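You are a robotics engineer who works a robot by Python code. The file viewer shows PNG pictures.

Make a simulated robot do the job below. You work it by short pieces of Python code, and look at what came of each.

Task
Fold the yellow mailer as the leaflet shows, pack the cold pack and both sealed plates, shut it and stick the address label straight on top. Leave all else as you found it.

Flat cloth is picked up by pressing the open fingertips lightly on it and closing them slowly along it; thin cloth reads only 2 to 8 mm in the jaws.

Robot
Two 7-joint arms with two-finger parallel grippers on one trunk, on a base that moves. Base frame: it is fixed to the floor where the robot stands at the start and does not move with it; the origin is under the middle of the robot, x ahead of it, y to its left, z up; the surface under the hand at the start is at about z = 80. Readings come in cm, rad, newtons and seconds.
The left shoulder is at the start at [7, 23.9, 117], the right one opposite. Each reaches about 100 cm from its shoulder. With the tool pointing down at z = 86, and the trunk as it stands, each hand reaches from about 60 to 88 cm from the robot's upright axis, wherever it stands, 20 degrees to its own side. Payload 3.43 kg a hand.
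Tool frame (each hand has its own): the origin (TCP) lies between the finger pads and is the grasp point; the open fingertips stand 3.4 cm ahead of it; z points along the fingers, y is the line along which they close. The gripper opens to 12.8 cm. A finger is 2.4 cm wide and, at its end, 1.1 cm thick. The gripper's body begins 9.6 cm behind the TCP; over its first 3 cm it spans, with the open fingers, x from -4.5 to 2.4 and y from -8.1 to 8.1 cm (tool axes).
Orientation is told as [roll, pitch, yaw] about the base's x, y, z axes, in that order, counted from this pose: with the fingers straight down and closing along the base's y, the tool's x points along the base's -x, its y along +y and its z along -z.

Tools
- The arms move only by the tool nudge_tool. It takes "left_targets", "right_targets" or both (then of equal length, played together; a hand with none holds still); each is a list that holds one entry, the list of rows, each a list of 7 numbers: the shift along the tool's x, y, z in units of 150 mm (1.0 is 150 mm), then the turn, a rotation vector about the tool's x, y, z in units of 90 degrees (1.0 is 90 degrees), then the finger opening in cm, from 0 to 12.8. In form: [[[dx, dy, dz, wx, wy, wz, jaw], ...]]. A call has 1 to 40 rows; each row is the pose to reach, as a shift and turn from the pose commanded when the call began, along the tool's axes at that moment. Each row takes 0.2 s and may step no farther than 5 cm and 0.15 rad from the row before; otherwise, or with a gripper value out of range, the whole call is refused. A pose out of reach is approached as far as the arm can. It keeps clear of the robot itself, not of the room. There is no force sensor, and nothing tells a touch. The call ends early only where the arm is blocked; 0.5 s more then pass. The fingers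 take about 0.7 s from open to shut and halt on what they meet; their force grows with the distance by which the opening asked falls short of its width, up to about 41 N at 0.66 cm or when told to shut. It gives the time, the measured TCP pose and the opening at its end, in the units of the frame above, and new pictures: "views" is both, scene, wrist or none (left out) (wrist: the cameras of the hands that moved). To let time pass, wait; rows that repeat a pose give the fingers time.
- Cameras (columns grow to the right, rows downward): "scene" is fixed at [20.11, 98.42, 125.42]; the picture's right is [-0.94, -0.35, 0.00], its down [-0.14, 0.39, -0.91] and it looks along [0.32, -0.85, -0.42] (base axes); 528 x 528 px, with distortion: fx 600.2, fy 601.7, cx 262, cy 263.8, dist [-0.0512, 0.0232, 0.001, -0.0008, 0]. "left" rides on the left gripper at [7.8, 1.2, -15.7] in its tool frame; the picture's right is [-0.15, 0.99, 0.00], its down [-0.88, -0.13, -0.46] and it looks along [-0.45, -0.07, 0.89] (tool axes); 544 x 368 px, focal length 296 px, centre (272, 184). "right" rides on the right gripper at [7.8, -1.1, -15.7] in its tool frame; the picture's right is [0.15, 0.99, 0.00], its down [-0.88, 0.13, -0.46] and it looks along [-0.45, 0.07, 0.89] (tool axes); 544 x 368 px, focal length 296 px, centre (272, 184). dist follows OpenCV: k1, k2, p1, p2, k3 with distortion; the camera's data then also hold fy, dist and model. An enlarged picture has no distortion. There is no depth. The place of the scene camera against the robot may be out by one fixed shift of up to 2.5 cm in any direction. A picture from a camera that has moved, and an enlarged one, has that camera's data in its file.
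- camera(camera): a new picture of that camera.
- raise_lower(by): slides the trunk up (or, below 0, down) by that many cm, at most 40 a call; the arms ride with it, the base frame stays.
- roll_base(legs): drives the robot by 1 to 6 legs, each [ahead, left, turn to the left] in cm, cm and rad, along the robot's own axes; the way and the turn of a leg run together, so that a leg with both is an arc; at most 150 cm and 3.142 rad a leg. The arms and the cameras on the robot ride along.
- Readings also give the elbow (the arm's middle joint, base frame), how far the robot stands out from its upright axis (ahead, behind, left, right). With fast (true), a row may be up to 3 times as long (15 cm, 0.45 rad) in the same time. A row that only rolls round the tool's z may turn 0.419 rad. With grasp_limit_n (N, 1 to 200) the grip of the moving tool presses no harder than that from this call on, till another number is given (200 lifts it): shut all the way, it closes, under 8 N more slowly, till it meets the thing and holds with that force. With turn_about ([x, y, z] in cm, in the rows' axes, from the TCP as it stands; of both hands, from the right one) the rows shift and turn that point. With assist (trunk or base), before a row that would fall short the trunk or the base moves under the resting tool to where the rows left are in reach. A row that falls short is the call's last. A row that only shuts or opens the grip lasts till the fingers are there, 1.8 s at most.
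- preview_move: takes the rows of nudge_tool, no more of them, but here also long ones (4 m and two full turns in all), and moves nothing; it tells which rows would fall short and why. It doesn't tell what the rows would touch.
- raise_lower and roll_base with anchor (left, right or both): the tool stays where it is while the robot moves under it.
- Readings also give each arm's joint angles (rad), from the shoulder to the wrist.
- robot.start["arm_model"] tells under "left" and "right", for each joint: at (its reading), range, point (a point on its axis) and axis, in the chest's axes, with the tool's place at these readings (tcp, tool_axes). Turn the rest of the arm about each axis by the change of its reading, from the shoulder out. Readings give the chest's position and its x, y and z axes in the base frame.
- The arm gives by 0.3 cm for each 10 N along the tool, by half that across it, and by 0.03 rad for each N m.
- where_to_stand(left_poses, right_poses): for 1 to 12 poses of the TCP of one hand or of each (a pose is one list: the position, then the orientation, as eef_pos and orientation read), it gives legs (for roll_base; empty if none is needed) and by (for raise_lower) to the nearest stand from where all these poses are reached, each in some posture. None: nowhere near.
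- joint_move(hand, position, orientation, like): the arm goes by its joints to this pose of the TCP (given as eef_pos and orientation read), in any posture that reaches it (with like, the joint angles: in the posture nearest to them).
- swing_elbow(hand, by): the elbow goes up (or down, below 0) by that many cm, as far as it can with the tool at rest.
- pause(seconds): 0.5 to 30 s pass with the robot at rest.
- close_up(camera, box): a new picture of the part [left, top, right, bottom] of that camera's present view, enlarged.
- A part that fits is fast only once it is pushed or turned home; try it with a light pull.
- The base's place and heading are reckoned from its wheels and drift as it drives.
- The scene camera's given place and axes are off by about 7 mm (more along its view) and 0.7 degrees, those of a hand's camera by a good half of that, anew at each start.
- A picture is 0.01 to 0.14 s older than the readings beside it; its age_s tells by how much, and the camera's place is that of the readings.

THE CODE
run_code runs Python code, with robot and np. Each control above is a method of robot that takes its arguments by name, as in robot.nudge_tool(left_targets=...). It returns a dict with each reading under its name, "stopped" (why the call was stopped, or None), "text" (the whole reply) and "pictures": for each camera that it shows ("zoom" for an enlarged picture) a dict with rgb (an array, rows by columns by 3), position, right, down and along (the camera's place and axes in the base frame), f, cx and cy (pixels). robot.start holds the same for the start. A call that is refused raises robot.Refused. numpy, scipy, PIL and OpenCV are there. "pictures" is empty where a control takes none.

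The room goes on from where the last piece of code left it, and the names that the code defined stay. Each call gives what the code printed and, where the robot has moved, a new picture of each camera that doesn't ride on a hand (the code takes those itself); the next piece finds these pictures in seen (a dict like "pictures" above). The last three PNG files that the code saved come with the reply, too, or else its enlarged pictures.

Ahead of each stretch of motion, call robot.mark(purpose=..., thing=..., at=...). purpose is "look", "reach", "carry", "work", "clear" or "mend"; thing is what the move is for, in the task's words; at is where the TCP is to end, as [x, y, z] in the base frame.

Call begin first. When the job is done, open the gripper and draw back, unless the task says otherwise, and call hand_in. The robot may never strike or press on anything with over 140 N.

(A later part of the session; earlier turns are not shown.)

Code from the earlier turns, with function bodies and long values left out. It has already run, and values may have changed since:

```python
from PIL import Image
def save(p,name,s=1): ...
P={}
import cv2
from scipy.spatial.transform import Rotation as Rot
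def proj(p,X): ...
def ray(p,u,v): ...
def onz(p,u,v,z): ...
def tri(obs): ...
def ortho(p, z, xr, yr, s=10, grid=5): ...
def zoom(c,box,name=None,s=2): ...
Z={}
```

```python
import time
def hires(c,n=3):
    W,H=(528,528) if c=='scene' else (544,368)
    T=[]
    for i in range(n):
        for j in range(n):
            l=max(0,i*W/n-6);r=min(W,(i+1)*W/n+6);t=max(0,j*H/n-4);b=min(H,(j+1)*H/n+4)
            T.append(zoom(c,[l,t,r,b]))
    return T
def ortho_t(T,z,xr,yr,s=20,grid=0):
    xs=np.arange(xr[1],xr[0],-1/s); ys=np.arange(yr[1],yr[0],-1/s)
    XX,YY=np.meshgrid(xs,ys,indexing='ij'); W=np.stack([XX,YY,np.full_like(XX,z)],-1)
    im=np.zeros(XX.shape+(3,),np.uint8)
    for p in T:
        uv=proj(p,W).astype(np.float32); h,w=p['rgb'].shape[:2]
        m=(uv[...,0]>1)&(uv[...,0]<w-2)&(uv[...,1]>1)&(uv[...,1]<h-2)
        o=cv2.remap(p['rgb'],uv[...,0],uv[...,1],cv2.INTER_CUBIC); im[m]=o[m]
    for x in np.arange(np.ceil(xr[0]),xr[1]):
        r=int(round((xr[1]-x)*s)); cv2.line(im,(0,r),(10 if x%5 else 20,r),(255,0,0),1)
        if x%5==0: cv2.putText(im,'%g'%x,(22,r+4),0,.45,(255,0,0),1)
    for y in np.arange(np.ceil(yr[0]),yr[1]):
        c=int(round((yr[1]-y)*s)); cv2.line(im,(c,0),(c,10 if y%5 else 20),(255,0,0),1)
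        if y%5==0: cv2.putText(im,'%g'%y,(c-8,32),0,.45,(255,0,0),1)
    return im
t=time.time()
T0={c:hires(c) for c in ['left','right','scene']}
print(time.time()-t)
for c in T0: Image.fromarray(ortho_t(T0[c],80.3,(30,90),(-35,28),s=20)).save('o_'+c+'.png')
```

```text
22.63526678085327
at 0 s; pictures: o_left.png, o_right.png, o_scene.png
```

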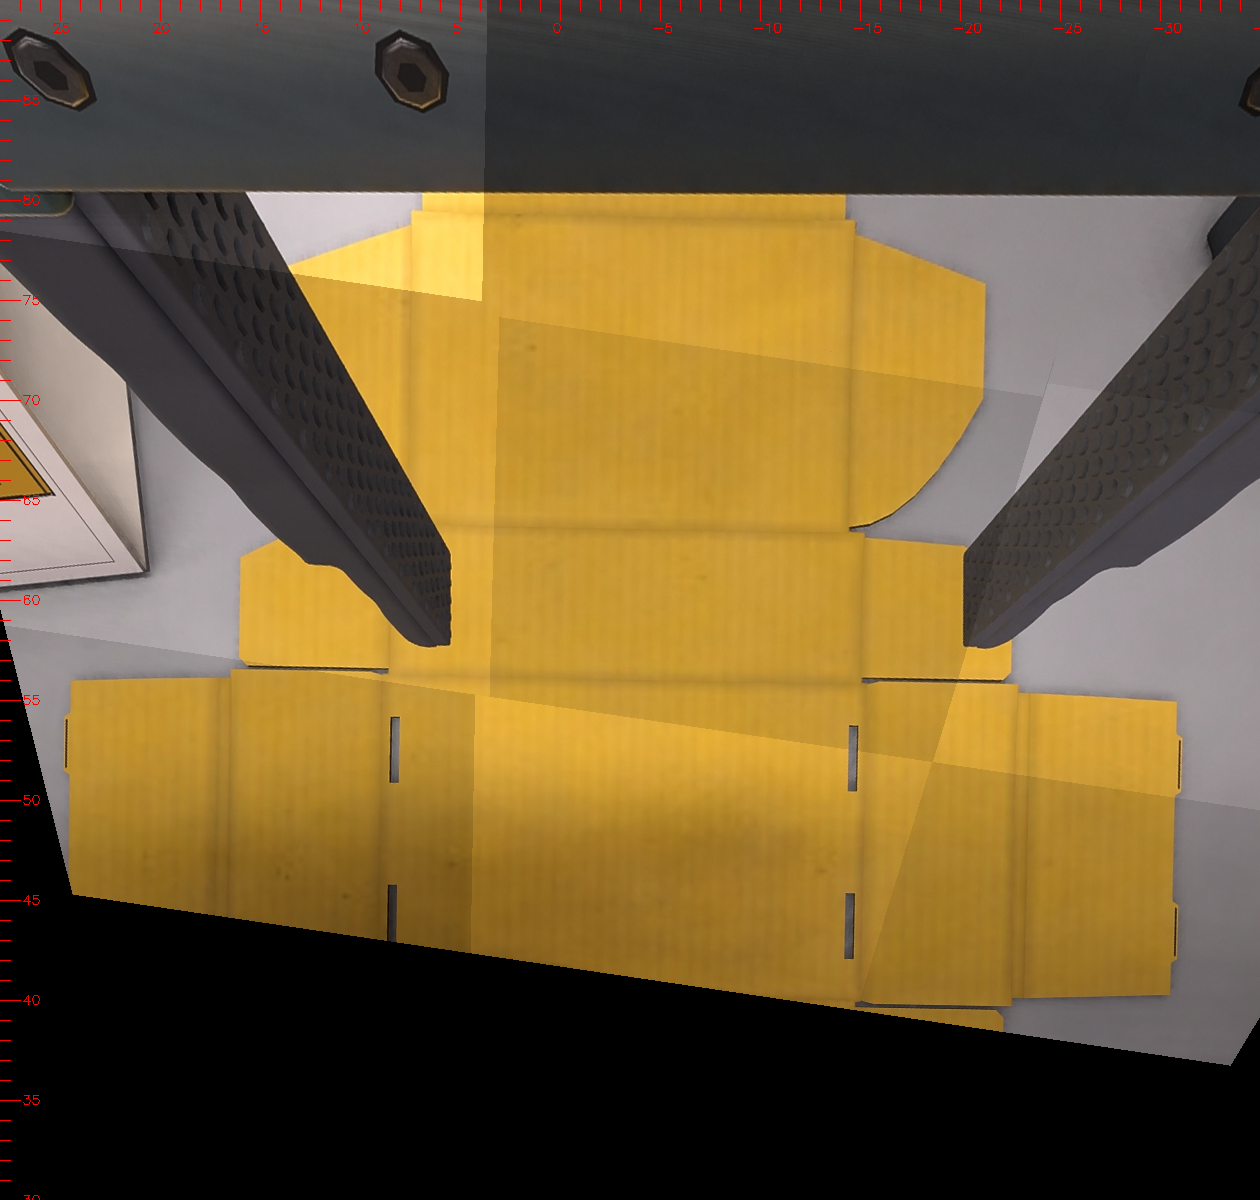

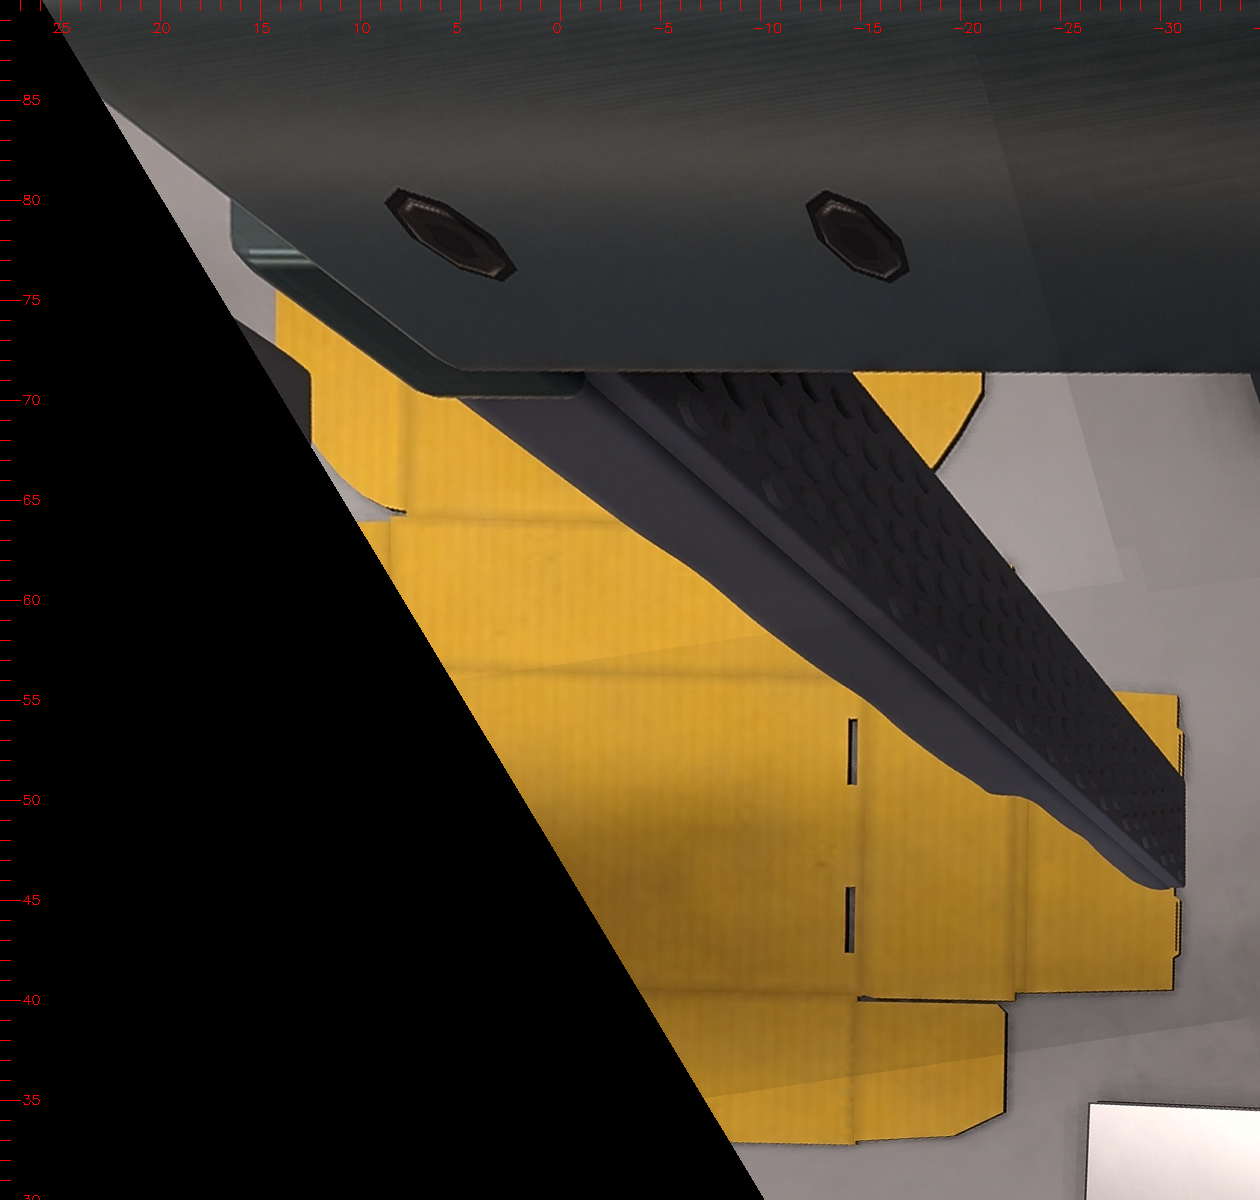

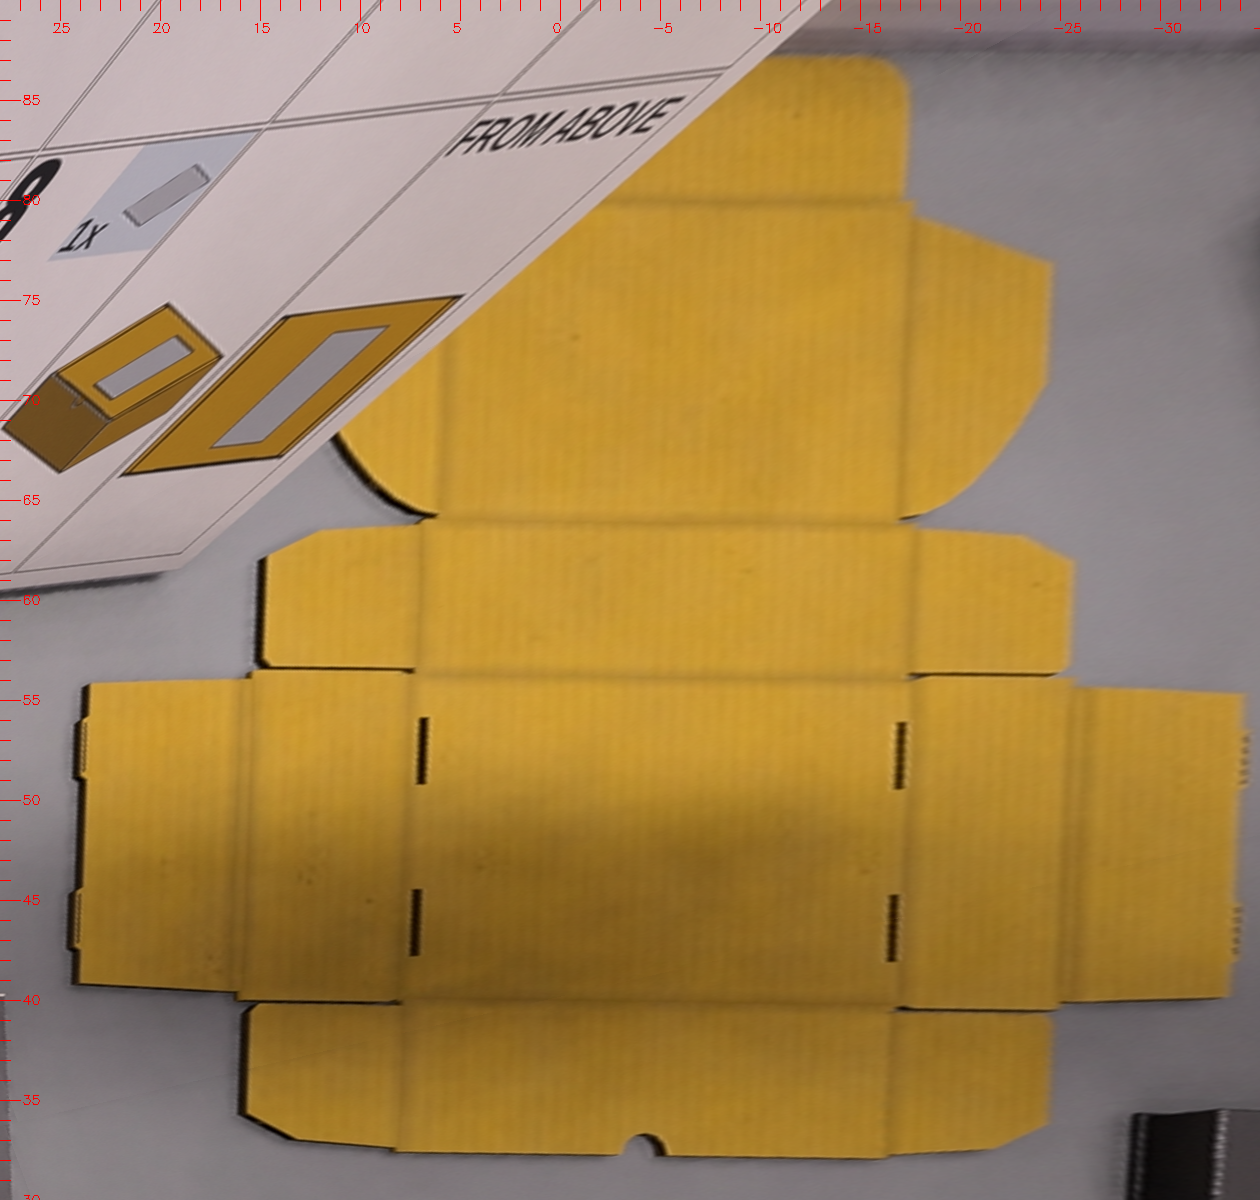

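```python
Z['g1']=zoom('scene',[245,50,355,160],'z1.png')
Z['g2']=zoom('scene',[170,0,400,160],'z2.png')
Z['g3']=zoom('scene',[370,140,470,240],'z3.png')
print(robot.start['text'])
print(onz(P['scene'],495,177,80),onz(P['scene'],455,527,80),onz(P['scene'],52,476,80),onz(P['scene'],193,292,80),onz(P['scene'],0,467,80))
```

```text
time: 0.0
left_eef_pos: [51.82, -6.06, 101.99]
left_orientation: [0.001, 0.002, 0.001]
left_opening: 12.8
left_joint angles: [1.695, 0.166, -1.482, 1.761, -1.431, 1.655, -1.536]
left_elbow: [49.27, 27.78, 122.56]
right_eef_pos: [37.55, -47.15, 107.69]
right_orientation: [0.002, 0.002, 0.0]
right_opening: 12.8
right_joint angles: [1.091, 1.461, -0.572, 2.224, 1.862, -2.009, 0.799]
right_elbow: [13.97, -66.56, 116.5]
trunk travel left (down, up): [-65.0, 29.0]
robot x, y, heading: [-0.07, -0.1, 0.003]
stands out: [58.6, 29.9, 33.3, 74.4]
chest position: [0.33, -0.16, 116.91]
chest axes: [[1.0, 0.0, -0.0034], [0.0, 1.0, 0.002], [0.0034, -0.002, 1.0]]
[ 15.1229094  -69.42457874  80.        ] [17.10441895 54.37820658 80.        ] [56.68943445 62.06849735 80.        ] [61.40392669 19.62650615 80.        ] [62.66782651 62.97959737 80.        ]
at 0 s; pictures: z1.png, z2.png, z3.png
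```

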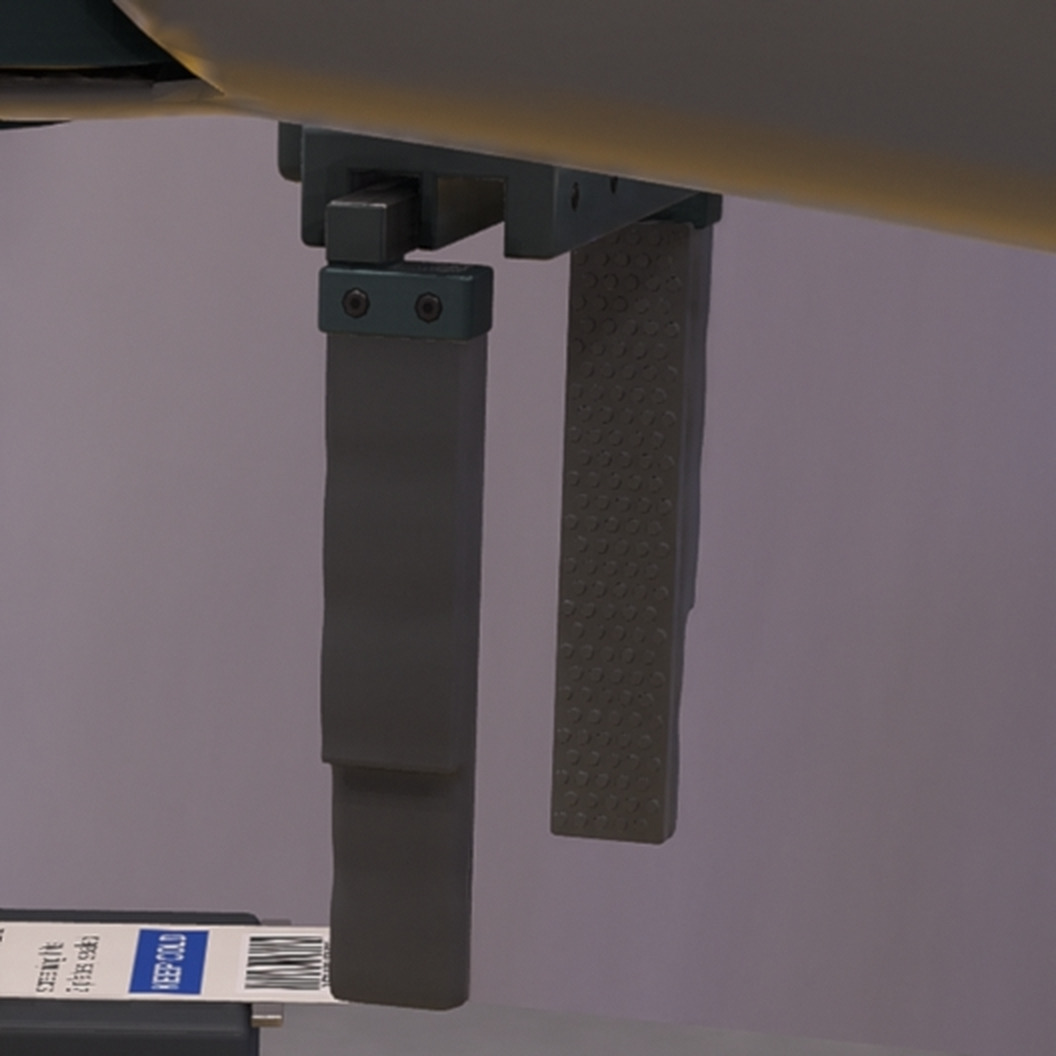

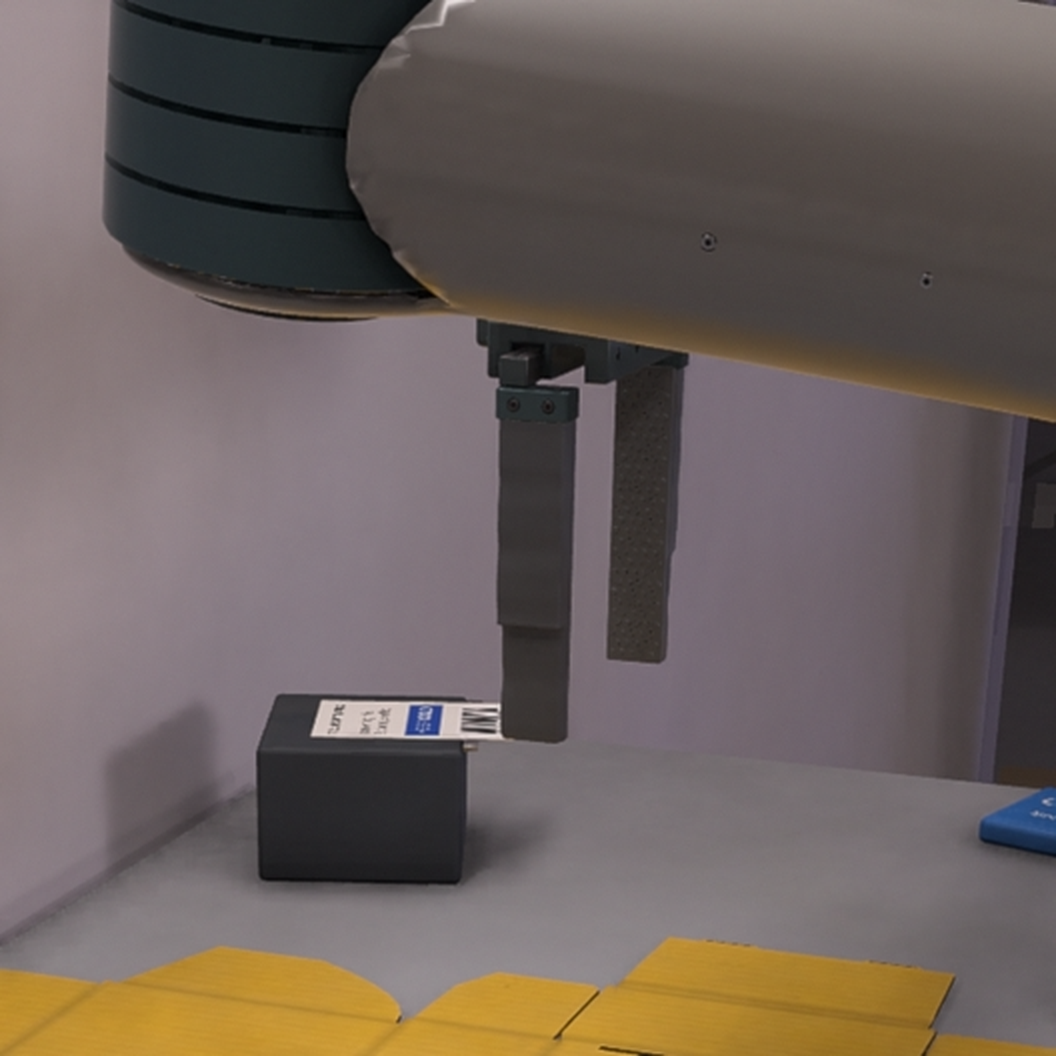

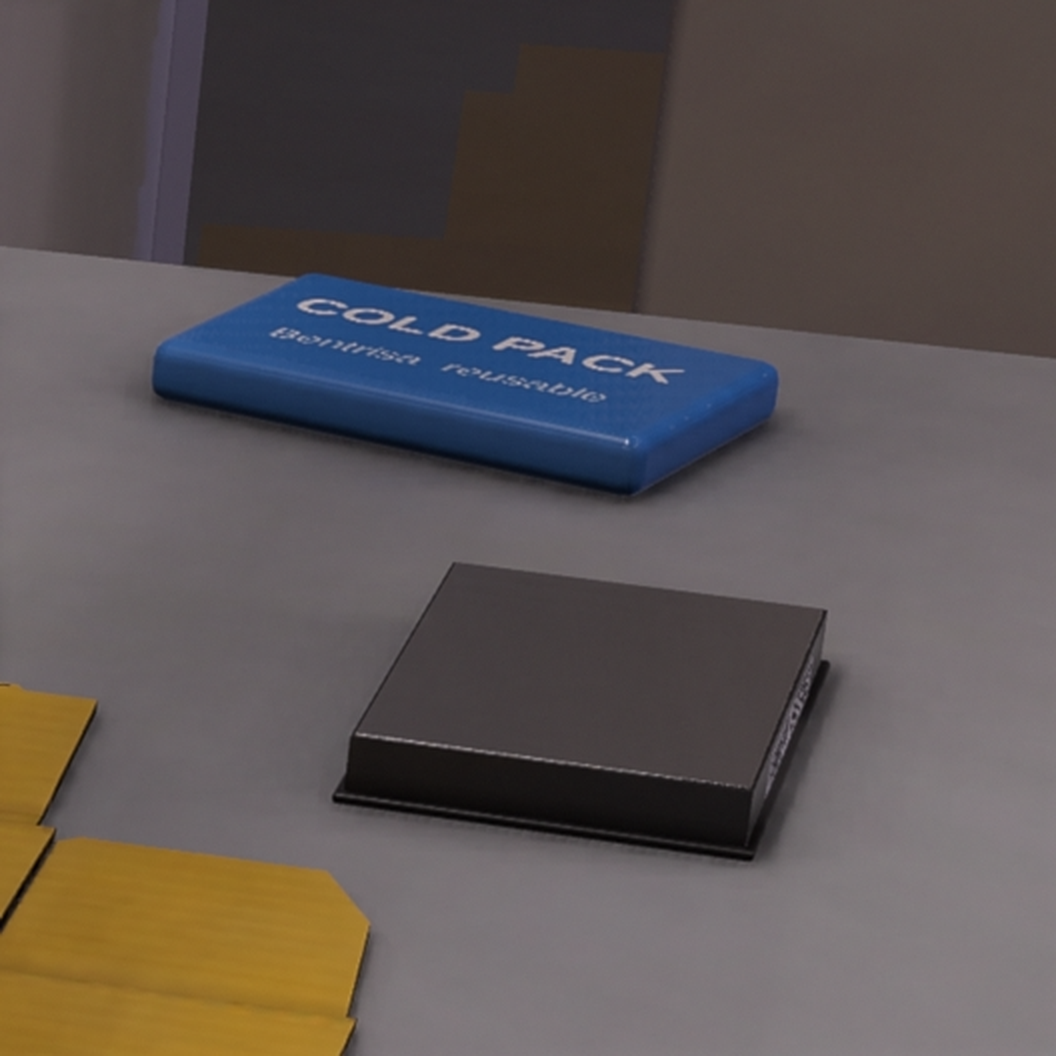

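```python
from scipy.optimize import least_squares
from scipy.spatial.transform import Slerp
AM=robot.start['arm_model']
R0=np.diag([-1.,1,-1])
def rpy2R(o): return Rot.from_euler('xyz',o).as_matrix()@R0
def R2rpy(R): return Rot.from_matrix(R@R0.T).as_euler('xyz')
def rv(v): return Rot.from_rotvec(v).as_matrix()
def Rx(d): return rv([np.radians(d),0,0])
def Ry(d): return rv([0,np.radians(d),0])
def Rz(d): return rv([0,0,np.radians(d)])
S=dict(robot.start)
def fk(h,q,chest=None):
    m=AM[h]; R=np.eye(3); t=np.zeros(3); pts=[]; axs=[]
    for i in range(7):
        p=np.array(m['point'][i]); a=np.array(m['axis'][i]); a=a/np.linalg.norm(a)
        pts.append(R@p+t); axs.append(R@a)
        Ri=rv(a*(q[i]-m['at'][i])); t=R@(p-Ri@p)+t; R=R@Ri
    tcp=R@np.array(m['tcp'])+t; Rt=R@np.array(m['tool_axes']).T
    C=np.array(S['chest axes']).T; c=np.array(S['chest position']) if chest is None else np.array(chest)
    return C@tcp+c, C@Rt, np.array(pts)@C.T+c, np.array(axs)@C.T
for h in ['left','right']:
    p,R,pts,_=fk(h,S[h+'_joint angles']); print(p,S[h+'_eef_pos'],pts[3],S[h+'_elbow'])
def ik(h,p,R,q0,chest=None,it=60,margin=0.05):
    q=np.array(q0,float); rg=np.array(AM[h]['range']); lo=rg[:,0]+margin; hi=rg[:,1]-margin
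    for k in range(it):
        pp,RR,pts,axs=fk(h,q,chest)
        e=np.r_[(p-pp)/30,Rot.from_matrix(R@RR.T).as_rotvec()]
        if np.linalg.norm(e)<1e-3: break
        J=np.r_[np.cross(axs,pp-pts).T/30,axs.T]
        w=np.ones(7)
        for _ in range(3):
            Jw=J*w; dq=w*(Jw.T@np.linalg.solve(Jw@Jw.T+1e-3*np.eye(6),e))
            bad=((q+dq<lo)&(dq<0))|((q+dq>hi)&(dq>0))
            if not (bad&(w>0.5)).any(): break
            w[bad]=0.02
        dq*=min(1,0.3/np.abs(dq).max()); q=np.clip(q+dq,lo,hi)
    return q,np.linalg.norm(e),pts[3]
print(robot.preview_move(right_targets=[[[0,1.0,0,0,0,-1,12.8]]])['text'])
print(robot.preview_move(left_targets=[[[0.2,0.5,1.2,0,0,0,12.8]]]))
```

```text
[ 51.42814218  -5.68328501 102.18955187] [51.82, -6.06, 101.99] [ 49.36499685  27.89697008 122.53350264] [49.27, 27.78, 122.56]
[ 37.11033401 -46.80329663 107.98974512] [37.55, -47.15, 107.69] [ 13.92607744 -66.25477368 116.40239804] [13.97, -66.56, 116.5]
every row is in reach
{'stopped': None, 'text': 'every row is in reach', 'every row is in reach': '', 'pictures': {}}
at 0 s; pictures: scene
```

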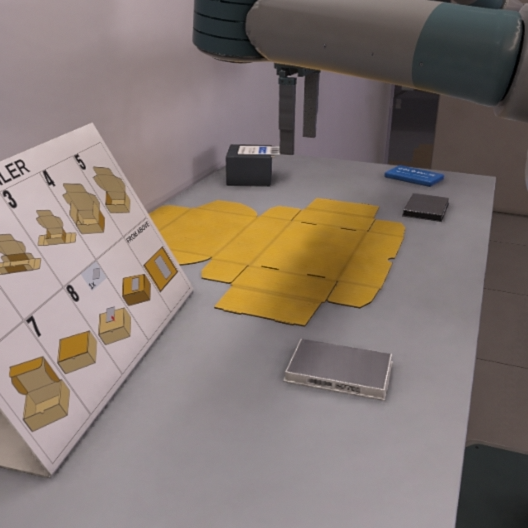

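```python
def ori(yaw=0,lean=0,to=0):
    # tool down, turned by yaw; its top leans by 'lean' degrees toward compass direction 'to' (0=+x, 90=+y)
    ax=np.array([-np.sin(np.radians(to)),np.cos(np.radians(to)),0])
    return rv(ax*np.radians(lean))@Rz(yaw)@R0
rng=np.random.default_rng(0)
def scan(h,p,R,dz=0,dx=0,n=14):
    ch=np.array(S['chest position'])+[dx,0,dz]; rg=np.array(AM[h]['range']); best=None
    q00=np.array(S[h+'_joint angles'])
    for k in range(n):
        q0=np.clip(q00+rng.normal(0,0.7 if k else 0,7),rg[:,0]+.1,rg[:,1]-.1)
        q,e,el=ik(h,np.array(p,float),R,q0,ch,it=40)
        if e<3e-3 and np.sign(q[5])==np.sign(q00[5]):
            m=np.minimum(q-rg[:,0],rg[:,1]-q).min()
            if best is None or m>best[0]: best=(m,q,el)
    return best
poses=[('left',(48,5,83.5),ori(-90,0)),('left',(48,8,82.5),ori(-90,40,90)),('left',(48,18,84),ori(0,5,90)),('left',(48,-3,84),ori(0,0)),('left',(55,15,86),ori(-90,50,90)),('left',(33,33,84),ori(90,0)),
('right',(39,-8,84),ori(90,5,180)),('right',(50,-8,89),ori(90,5,180)),('right',(73,-15,84),ori(-90,5,0)),('right',(73,-15,84),ori(90,5,0)),('right',(48,-15,106),ori(90,5,0)),('right',(48,-25,84),ori(0,5,-90)),('right',(48,-10,98),ori(0,5,-90)),('right',(55,-20,86),ori(90,50,-90)),('right',(30,-33,84),ori(90,0)),('right',(36,-56,84),ori(-20,0))]
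for dx,dz in [(0,0),(0,12),(0,22),(-10,0),(-10,12),(-10,22),(-18,10)]:
    out=[]
    for h,p,R in poses:
        b=scan(h,p,R,dz,dx,8); out.append('----' if b is None else '%.2f'%b[0])
    print(dx,dz,' '.join(out))
```

```text
0 0 ---- ---- 0.34 0.60 0.65 ---- 0.12 0.27 0.62 0.39 0.46 0.34 0.37 0.69 ---- 0.41
0 12 0.09 0.35 0.48 0.61 0.61 0.11 0.28 0.50 0.65 0.67 0.29 0.48 0.38 0.87 0.05 0.54
0 22 0.08 0.12 0.67 0.60 ---- 0.33 0.47 0.65 0.50 0.50 0.43 0.66 0.47 1.00 0.27 0.73
-10 0 0.07 0.41 0.67 0.59 0.76 0.22 0.40 0.38 ---- ---- 0.19 0.53 0.69 0.84 0.13 0.65
-10 12 0.15 0.74 0.80 0.58 0.89 0.36 0.53 0.60 ---- ---- 0.45 0.64 0.70 0.85 0.28 0.78
-10 22 ---- ---- 0.88 0.52 ---- 0.55 0.60 0.72 ---- ---- 0.33 0.89 0.73 0.87 0.48 0.96
-18 10 0.36 ---- 0.77 0.50 ---- 0.56 0.61 0.61 ---- ---- 0.58 0.71 0.53 0.73 0.47 0.80
at 0 s; pictures: none, as the robot has not moved
```

```python
np.set_printoptions(precision=2,suppress=True,linewidth=150)
for dx,dz in [(0,0),(0,14),(-5,14)]:
  for h,p,R,nm in [('left',(50,5,83.5),ori(-90,0),'-90'),('left',(50,5,83.5),ori(-90,25,90),'-90 l25'),('left',(50,5,83.5),ori(-45,0),'-45'),('left',(50,5,83.5),ori(0,0),'0'),('left',(50,5,83.5),ori(0,25,90),'0 l25'),('left',(50,5,83.5),ori(90,25,90),'90 l25'),('right',(39,-8,84),ori(90,5,180),'90'),('right',(39,-8,84),ori(-90,5,180),'-90'),('right',(73,-15,84),ori(90,5,0),'90')]:
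    b=scan(h,p,R,dz,dx,10); print(dx,dz,h,nm,b)
```

```text
0 0 left -90 None
0 0 left -90 l25 None
0 0 left -45 (np.float64(0.5349419759976843), array([ 1.68,  0.36, -1.99,  1.98, -1.63,  1.18, -2.32]), array([ 48.03,  36.21, 119.97]))
0 0 left 0 (np.float64(0.5350338436063633), array([ 1.44,  0.42, -1.68,  1.98, -1.75,  1.47, -1.56]), array([ 47.01,  38.44, 111.19]))
0 0 left 0 l25 (np.float64(0.4521746621671512), array([ 1.31,  0.66, -1.59,  2.06, -1.76,  1.08, -1.75]), array([ 41.64,  47.62, 107.72]))
0 0 left 90 l25 (np.float64(0.45231602770315726), array([ 1.28,  0.66, -1.54,  2.06, -1.77,  1.12, -0.19]), array([ 41.32,  47.62, 106.59]))
0 0 right 90 (np.float64(0.12419824739965168), array([ 1.21,  0.48, -1.51,  2.39,  1.19, -1.75,  0.29]), array([ 43.94, -40.8 , 103.16]))
0 0 right -90 None
0 0 right 90 (np.float64(0.40108592367858464), array([ 1.37,  0.33, -1.43,  1.07,  1.43, -1.61, -0.85]), array([ 47.74, -34.86, 109.16]))
0 14 left -90 None
0 14 left -90 l25 (np.float64(0.4057622561280332), array([ 0.45,  0.37, -0.72,  1.87, -2.25,  1.6 ,  2.46]), array([26.82, 37.71, 95.4 ]))
0 14 left -45 (np.float64(0.6353455880298775), array([ 1.33,  0.36, -1.93,  1.81, -1.92,  1.21, -2.36]), array([ 46.71,  36.08, 120.03]))
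0 14 left 0 (np.float64(0.6984550209645053), array([ 1.24,  0.38, -1.81,  1.81, -1.97,  1.31, -1.62]), array([ 45.47,  37.01, 117.04]))
0 14 left 0 l25 (np.float64(0.6406664421512107), array([ 1.17,  0.6 , -1.77,  1.87, -1.92,  0.86, -1.82]), array([ 40.84,  45.65, 115.8 ]))
0 14 left 90 l25 (np.float64(0.6408037703119589), array([ 0.96,  0.61, -1.47,  1.87, -1.98,  1.06, -0.35]), array([ 37.34,  45.93, 109.92]))
0 14 right 90 (np.float64(0.31047926080021027), array([ 1.03,  0.5 , -1.71,  2.2 ,  0.86, -1.56,  0.18]), array([ 40.2 , -41.55, 110.28]))
0 14 right -90 (np.float64(0.06437587980930815), array([ 0.56,  0.44, -1.16,  2.2 ,  0.65, -1.92,  2.94]), array([ 29.24, -39.42,  97.68]))
0 14 right 90 (np.float64(0.6488807059724133), array([ 1.26,  0.25, -1.63,  0.84,  1.48, -1.35, -0.96]), array([ 47.19, -31.2 , 117.8 ]))
-5 14 left -90 (np.float64(0.07435590556564842), array([ 0.62,  0.18, -0.83,  1.66, -2.54,  1.93,  2.48]), array([28.6 , 29.46, 97.69]))
-5 14 left -90 l25 (np.float64(0.44516120273465365), array([ 0.55,  0.35, -0.73,  1.72, -2.2 ,  1.56,  2.4 ]), array([25.28, 36.75, 97.19]))
-5 14 left -45 (np.float64(0.4665944309502015), array([ 1.28,  0.35, -1.81,  1.66, -1.89,  1.26, -2.54]), array([ 41.29,  35.72, 118.25]))
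-5 14 left 0 (np.float64(0.735177159277981), array([ 1.27,  0.35, -1.8 ,  1.66, -1.89,  1.27, -1.75]), array([ 41.19,  35.78, 118.01]))
-5 14 left 0 l25 (np.float64(0.7975926924582857), array([ 1.03,  0.57, -1.51,  1.72, -1.86,  1.02, -2.04]), array([ 34.54,  44.29, 111.63]))
-5 14 left 90 l25 (np.float64(0.7979166122759964), array([ 0.91,  0.55, -1.33,  1.72, -1.93,  1.14, -0.51]), array([ 32.58,  43.77, 108.2 ]))
-5 14 right 90 (np.float64(0.4319242220522317), array([ 1.09,  0.5 , -1.7 ,  2.08,  0.93, -1.48,  0.08]), array([ 36.46, -41.46, 112.38]))
-5 14 right -90 (np.float64(0.11457580857028016), array([ 0.59,  0.42, -1.08,  2.08,  0.67, -1.89,  2.83]), array([ 25.68, -38.51,  98.27]))
-5 14 right 90 None
at 0 s; pictures: none, as the robot has not moved
```

```python
CMD={h:[np.array(S[h+'_eef_pos'],float),rpy2R(S[h+'_orientation']),S[h+'_opening']] for h in ['left','right']}
LOG=[]
def upd(r):
    for k,v in r.items():
        if k!='pictures': S[k]=v
def meas(h): return np.array(S[h+'_eef_pos'],float),rpy2R(S[h+'_orientation']),S[h+'_opening']
def rows_of(h,L):
    p0,Q,_=CMD[h]; out=[]
    for p,R,j in L:
        out.append([float(x) for x in np.r_[Q.T@(np.array(p)-p0)/15,Rot.from_matrix(Q.T@R).as_rotvec()/(np.pi/2),min(12.8,max(0,j))]])
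    return out
def seg(a,b,v=4.0,w=0.13,n=None):
    ang=np.linalg.norm(Rot.from_matrix(b[1]@a[1].T).as_rotvec())
    if n is None: n=max(1,int(np.ceil(max(np.linalg.norm(np.array(b[0])-a[0])/v,ang/w))))
    d=Rot.from_matrix(b[1]@a[1].T).as_rotvec()
    return [(np.array(a[0])+(np.array(b[0])-a[0])*k/n, rv(d*k/n)@a[1], a[2]+(b[2]-a[2])*k/n) for k in range(1,n+1)]
def path(h,*W,start=None):
    # W: (p,R,jaw[,cm per row])
    a=CMD[h] if start is None else start; L=[]
    for w in W:
        b=(np.array(w[0],float),w[1],w[2]); L+=seg(a,b,w[3] if len(w)>3 else 4.0); a=b
    return L
def flow(h,*W,start=None,v=4.0,w=0.13):
    # one flowing curve through the waypoints, turning the hand evenly on the way
    from scipy.interpolate import PchipInterpolator as PI
    a=CMD[h] if start is None else start; K=[a]+[(np.array(x[0],float),x[1],x[2]) for x in W]
    t=[0]
    for x,y in zip(K,K[1:]): t.append(t[-1]+max(np.linalg.norm(y[0]-x[0])/v,np.linalg.norm(Rot.from_matrix(y[1]@x[1].T).as_rotvec())/w,0.3))
    pp=PI(t,np.array([k[0] for k in K])); sl=Slerp(t,Rot.from_matrix([k[1] for k in K]))
    n=int(np.ceil(t[-1]))
    while True:
        ts=np.linspace(0,t[-1],n+1); X=pp(ts)
        if np.linalg.norm(np.diff(X,axis=0),axis=1).max()<=min(4.9,v*1.3): break
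        n+=1
    return [(X[i],sl(min(ts[i],t[-1])).as_matrix(),float(np.interp(ts[i],t,[k[2] for k in K]))) for i in range(1,n+1)]
def pad(Ls):
    n=max(len(L) for L in Ls.values()); return {h:list(L)+[L[-1]]*(n-len(L)) for h,L in Ls.items()}
def prev(**Ls):
    Ls=pad(Ls); n=len(next(iter(Ls.values()))); idx=list(range(n)) if n<=40 else [int(round(x)) for x in np.linspace(0,n-1,40)]
    t=robot.preview_move(**{h+'_targets':[rows_of(h,[L[i] for i in idx])] for h,L in Ls.items()})['text']; print('preview',n,t); return t.startswith('every row')
def rep():
    for h in ['left','right']:
        p,R,j=meas(h); print(h,'pos',p,'err',p-CMD[h][0],'rot err',np.degrees(Rot.from_matrix(R@CMD[h][1].T).as_rotvec()),'jaw',j,'/',round(CMD[h][2],2),'q',np.array(S[h+'_joint angles']))
    print('t',S['time'],'chest',S['chest position'],'base',S['robot x, y, heading'])
def go(left=None,right=None,quiet=False,**kw):
    Ls=pad({h:L for h,L in [('left',left),('right',right)] if L})
    n=len(next(iter(Ls.values()))); i=0
    while i<n:
        m=min(40,n-i)
        # keep each call's turn under 170 degrees
        while any(np.linalg.norm(Rot.from_matrix(CMD[h][1].T@x[1]).as_rotvec())>2.9 for h,L in Ls.items() for x in L[i:i+m]): m-=1
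        r=robot.nudge_tool(**{h+'_targets':[rows_of(h,L[i:i+m])] for h,L in Ls.items()},**kw); upd(r); LOG.append(r['text'])
        if r['stopped']:
            print('STOPPED',r['stopped']); print(r['text'])
            for h,L in Ls.items(): p,R,j=meas(h); CMD[h]=[p,R,L[i][2]]
            rep(); raise RuntimeError('stopped')
        for h,L in Ls.items(): CMD[h]=[np.array(L[i+m-1][0],float),L[i+m-1][1],L[i+m-1][2]]
        i+=m
    if not quiet: rep()
    return r
SH=[]
def shot(c,name=None,s=2):
    r=robot.camera(camera=c); p=r['pictures'][c]
    if c!='scene': p['tool']=meas(c)
    p['cam']=c; SH.append(p)
    if name: save(p,name,s)
    return p
for c in ['left','right']:
    p=P[c]; tp,tR,_=meas(c)
    print(c,tR.T@(p['position']-tp),tR.T@p['right'],tR.T@p['down'],tR.T@p['along'])
    for sx in (1,-1):
        for sy in (1,-1): print(sx,sy,proj(p,tp+tR@[1.2*sx,6.4*sy,3.4]))
Z['fl1']=zoom('left',[140,150,214,200],'z1.png'); Z['fl2']=zoom('left',[345,125,419,175],'z2.png')
for k in ['fl1','fl2']:
    p=Z[k]; tp,tR,_=meas('left'); print(k,[2*proj(p,tp+tR@[1.2*sx,6.4*sy,3.4]) for sx in(1,-1) for sy in (1,-1)])
```

```text
left [  7.74   1.19 -15.71] [-0.15  0.99  0.  ] [-0.88 -0.13 -0.46] [-0.45 -0.07  0.89]
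1 1 [365.   128.76]
1 -1 [178.04 155.15]
-1 1 [365.18 161.88]
-1 -1 [187.61 185.57]
right [  7.72  -1.13 -15.75] [0.15 0.99 0.  ] [-0.88  0.13 -0.46] [-0.45  0.07  0.89]
1 1 [366.34 154.88]
1 -1 [179.56 128.37]
-1 1 [356.77 185.34]
-1 -1 [179.39 161.45]
fl1 [array([3308.35, -311.85]), array([559.15,  76.13]), array([3310.91,  175.11]), array([699.86, 523.54])]
fl2 [array([294.35,  55.55]), array([-2454.85,   443.53]), array([296.91, 542.51]), array([-2314.14,   890.94])]
at 0 s; pictures: z1.png, z2.png
```

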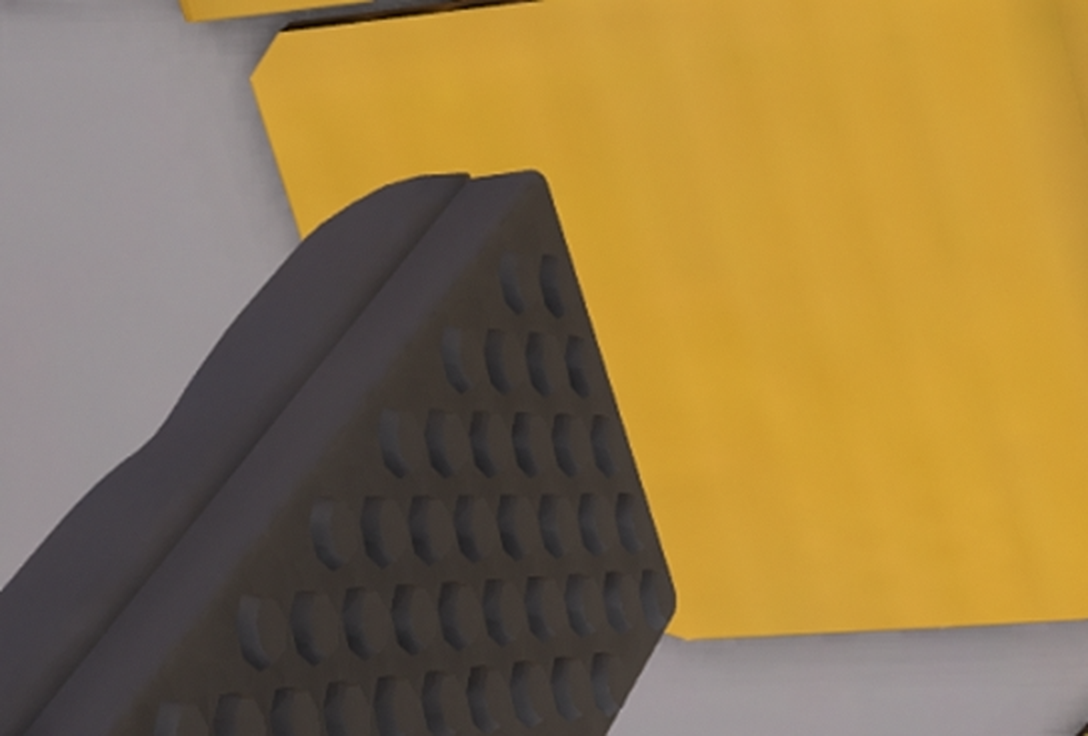

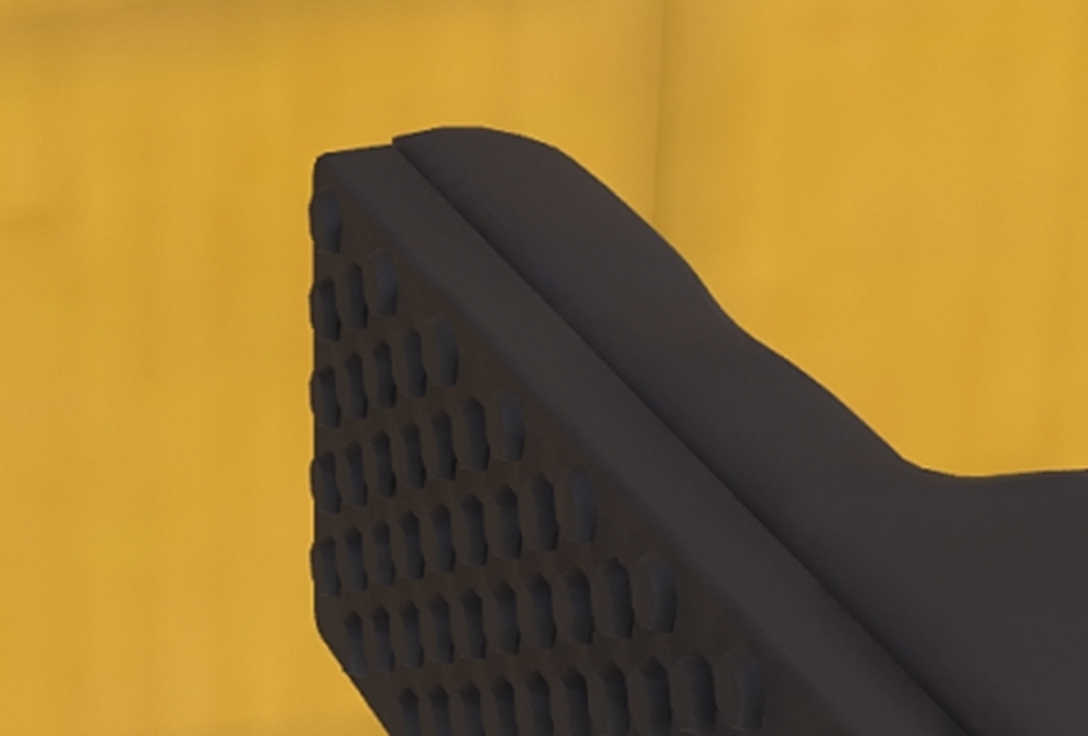

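```python
for c in ['left','right']:
    for p in T0[c]+[P[c]]: p['tool']=meas(c); p['cam']=c
for k,p in Z.items():
    if k[0] in 'lf': p['tool']=meas('left'); p['cam']='left'
Z['fr1']=zoom('right',[135,120,209,170],'z1.png'); Z['fr2']=zoom('right',[335,148,409,198],'z2.png')
for k in ['fr1','fr2']: Z[k]['tool']=meas('right'); Z[k]['cam']='right'
robot.mark(purpose='reach',thing='yellow mailer',at=[51.8,2.5,83.8])
r=robot.raise_lower(by=13,anchor='both'); upd(r); print(r['text']); rep()
```

```text
time: 2.8
left_eef_pos: [52.03, -5.9, 102.0]
left_orientation: [0.001, 0.002, 0.001]
left_opening: 12.8
left_joint angles: [1.52, 0.169, -1.623, 1.778, -1.634, 1.522, -1.529]
left_elbow: [49.4, 27.71, 127.45]
right_eef_pos: [37.55, -47.13, 107.66]
right_orientation: [0.002, 0.002, 0.002]
right_opening: 12.8
right_joint angles: [0.862, 1.583, -0.815, 2.307, 1.607, -1.599, 0.726]
right_elbow: [9.66, -66.82, 130.49]
trunk travel left (down, up): [-78.0, 16.0]
robot x, y, heading: [-0.07, -0.1, 0.003]
stands out: [58.5, 29.9, 33.3, 74.5]
chest position: [0.44, -0.28, 129.87]
chest axes: [[1.0, 0.0, -0.0033], [0.0, 1.0, 0.0021], [0.0033, -0.0021, 1.0]]
left pos [ 52.03  -5.9  102.  ] err [0.21 0.16 0.01] rot err [0. 0. 0.] jaw 12.8 / 12.8 q [ 1.52  0.17 -1.62  1.78 -1.63  1.52 -1.53]
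right pos [ 37.55 -47.13 107.66] err [ 0.    0.02 -0.03] rot err [-0.   -0.    0.11] jaw 12.8 / 12.8 q [ 0.86  1.58 -0.81  2.31  1.61 -1.6   0.73]
t 2.8 chest [0.44, -0.28, 129.87] base [-0.07, -0.1, 0.003]
at 3 s; pictures: scene, z1.png, z2.png
```

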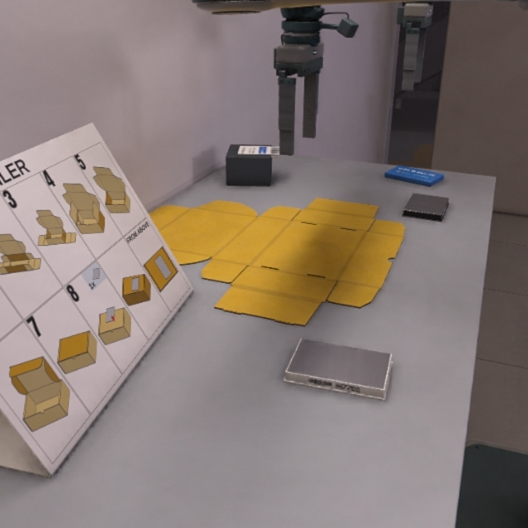

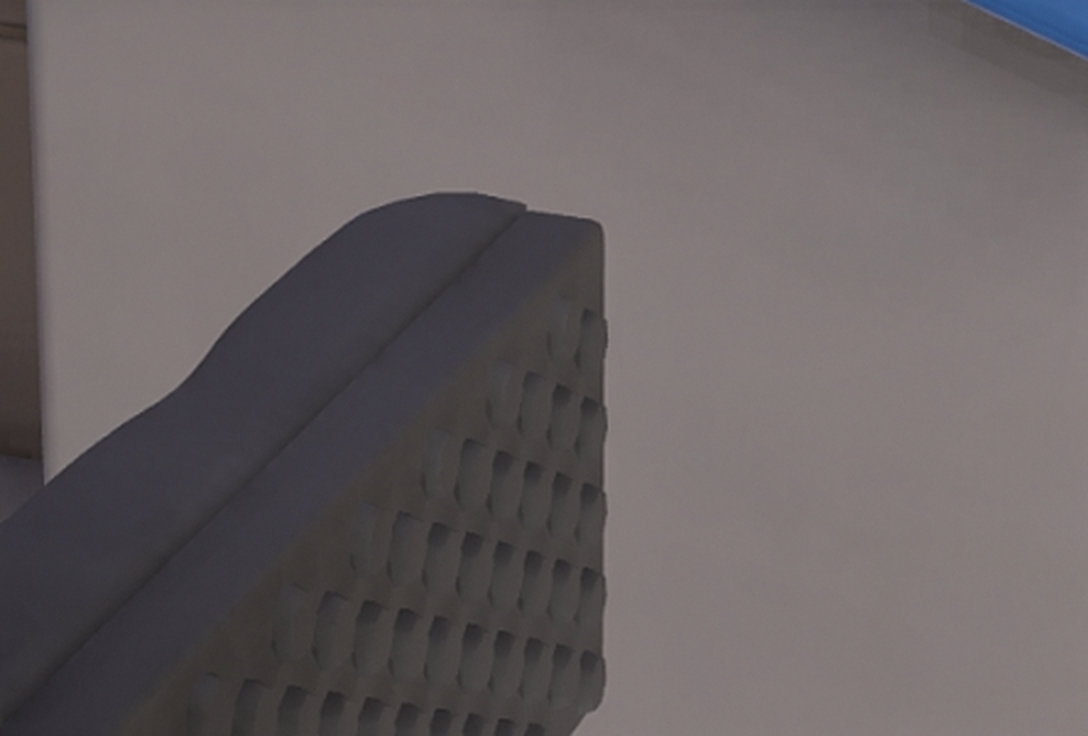

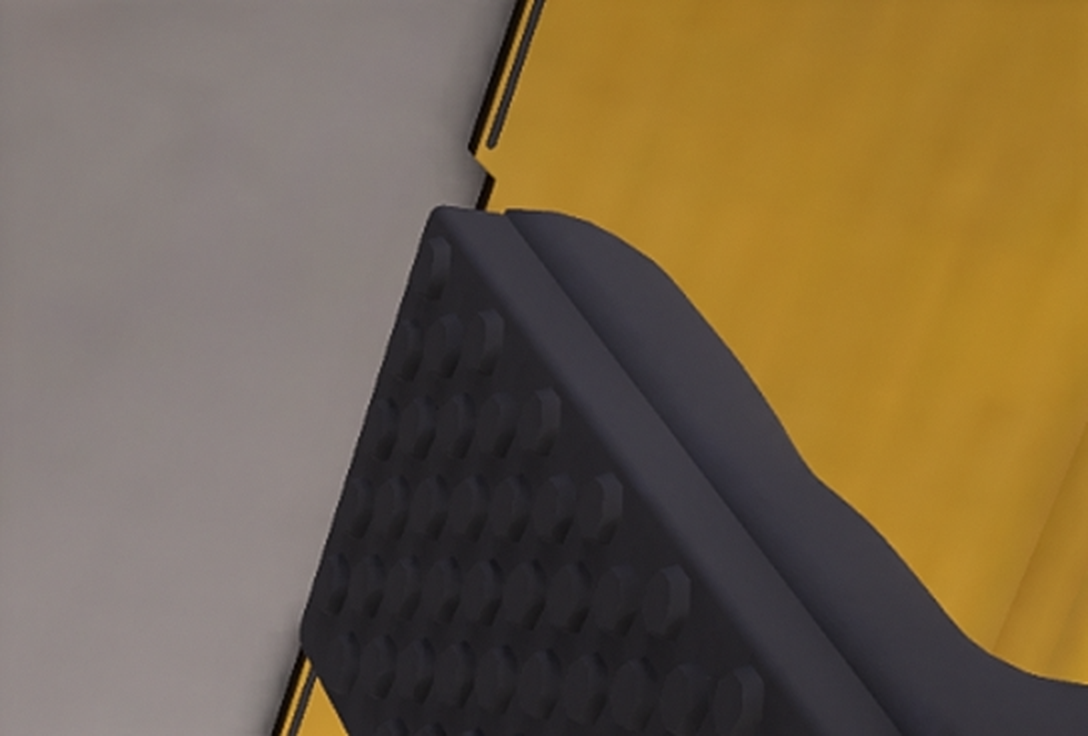

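```python
Z['hand']=zoom('scene',[235,0,395,160],'z1.png')
for h in CMD: CMD[h]=list(meas(h))
BOX=dict(c=np.array([48.1,-3.05,80.0]),yaw=-1.2)
def B(u,v,z=0): return BOX['c']+Rz(BOX['yaw'])@np.array([u,v,z],float)
def BR(yaw=0,lean=0,to=0): return Rz(BOX['yaw'])@ori(yaw,lean,to)
def unB(X): return (np.asarray(X)-BOX['c'])@Rz(BOX['yaw'])
def at(X,R,pt): return np.array(X)-R@np.array(pt,float)   # TCP that puts tool point pt at X
RL=BR(0,18,0); RR=BR(90,6,180)
print(RR)
L=flow('left',(at(B(2.5,5.5,12),BR(0,8,0),[0,0,3.4]),BR(0,8,0),9.5))
Rr=flow('right',(at(B(-13,-12,14),RR,[0,0,3.4]),RR,8))
prev(left=L,right=Rr)
```

```text
[[-0.02 -0.99  0.1 ]
 [-1.    0.02 -0.  ]
 [-0.   -0.1  -0.99]]
preview 12 right hand would fall short: row 5, 6, 7, 8, 9, 10, 11, 12 (row 5: joint 4 at its end (1 is at the shoulder); short by 2.9 cm and 0.122 rad; the last pose is in reach with the trunk moved by 10.0 cm; with assist the robot looks for a place from which the rows are in reach)
at 3 s; pictures: scene, z1.png
```

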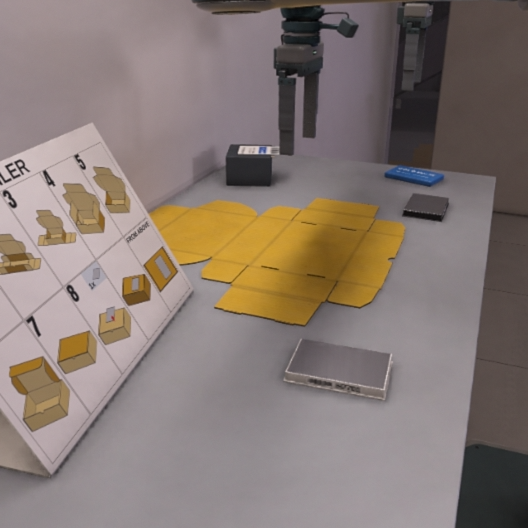

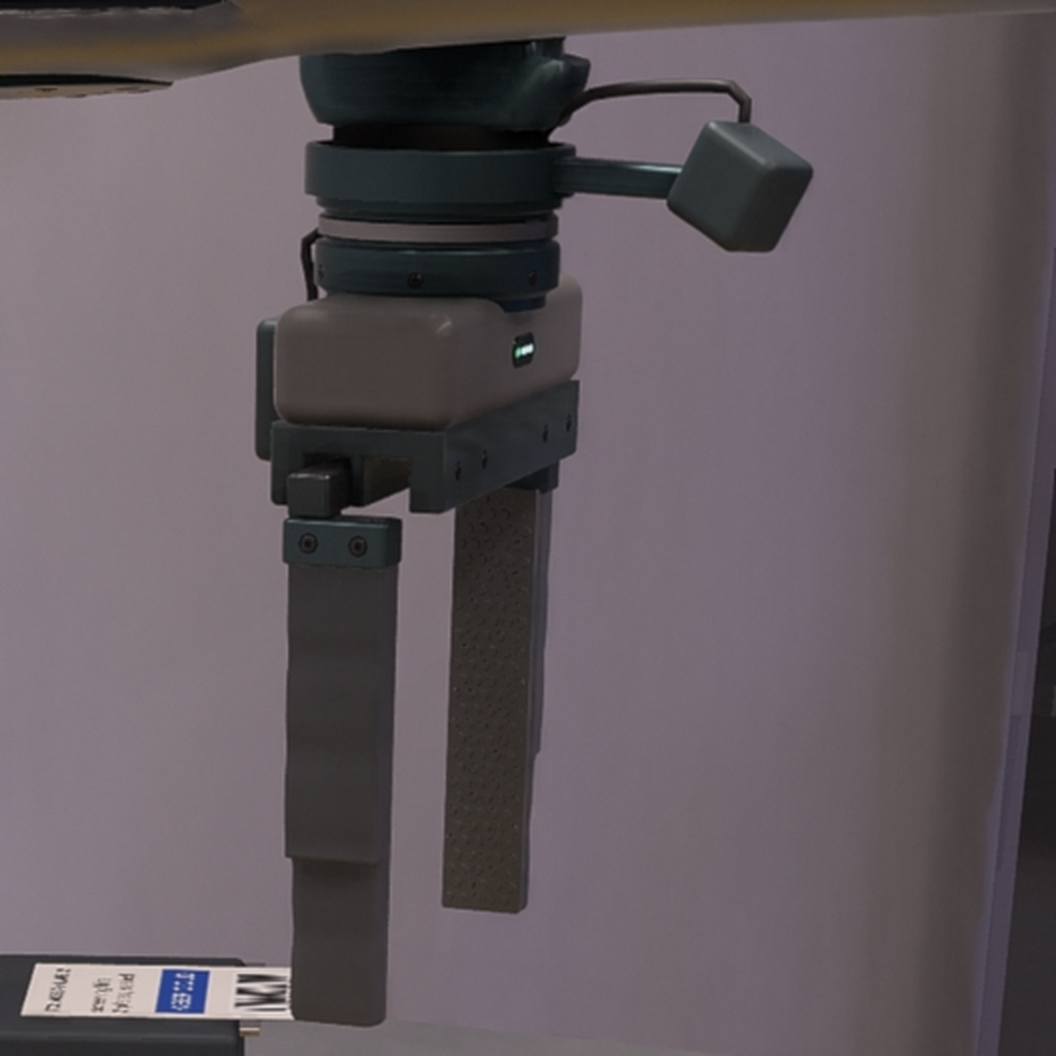

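```python
RR=BR(90,4,180)
Rr=flow('right',((42,-31,95),BR(45,0),10),(at(B(-11.5,-8,7),RR,[0,0,3.4]),RR,8))
L=seg(CMD['left'],(at(B(2.5,5.5,10),BR(0,10,0),[0,0,3.4]),BR(0,10,0),9.5),n=len(Rr)-3)
if prev(left=L,right=Rr):
    robot.mark(purpose='reach',thing='yellow mailer',at=[float(x) for x in Rr[-1][0]])
    go(left=L,right=Rr)
    shot('left','a.png'); shot('right','b.png')
```

```text
preview 12 every row is in reach
left pos [51.05  2.36 93.3 ] err [-0.25 -0.02 -0.05] rot err [-0.06 -0.14  0.12] jaw 9.49 / 9.5 q [ 1.38  0.34 -1.68  1.77 -1.61  1.47 -1.72]
right pos [ 36.18 -10.7   90.45] err [-0.02  0.1   0.06] rot err [ 0.11 -0.01 -0.11] jaw 8.0 / 8.0 q [ 1.    0.56 -1.52  2.43  0.98 -1.78  0.24]
t 6.4 chest [0.67, 0.02, 129.93] base [-0.07, -0.1, 0.003]
at 6 s; pictures: scene, a.png, b.png
```

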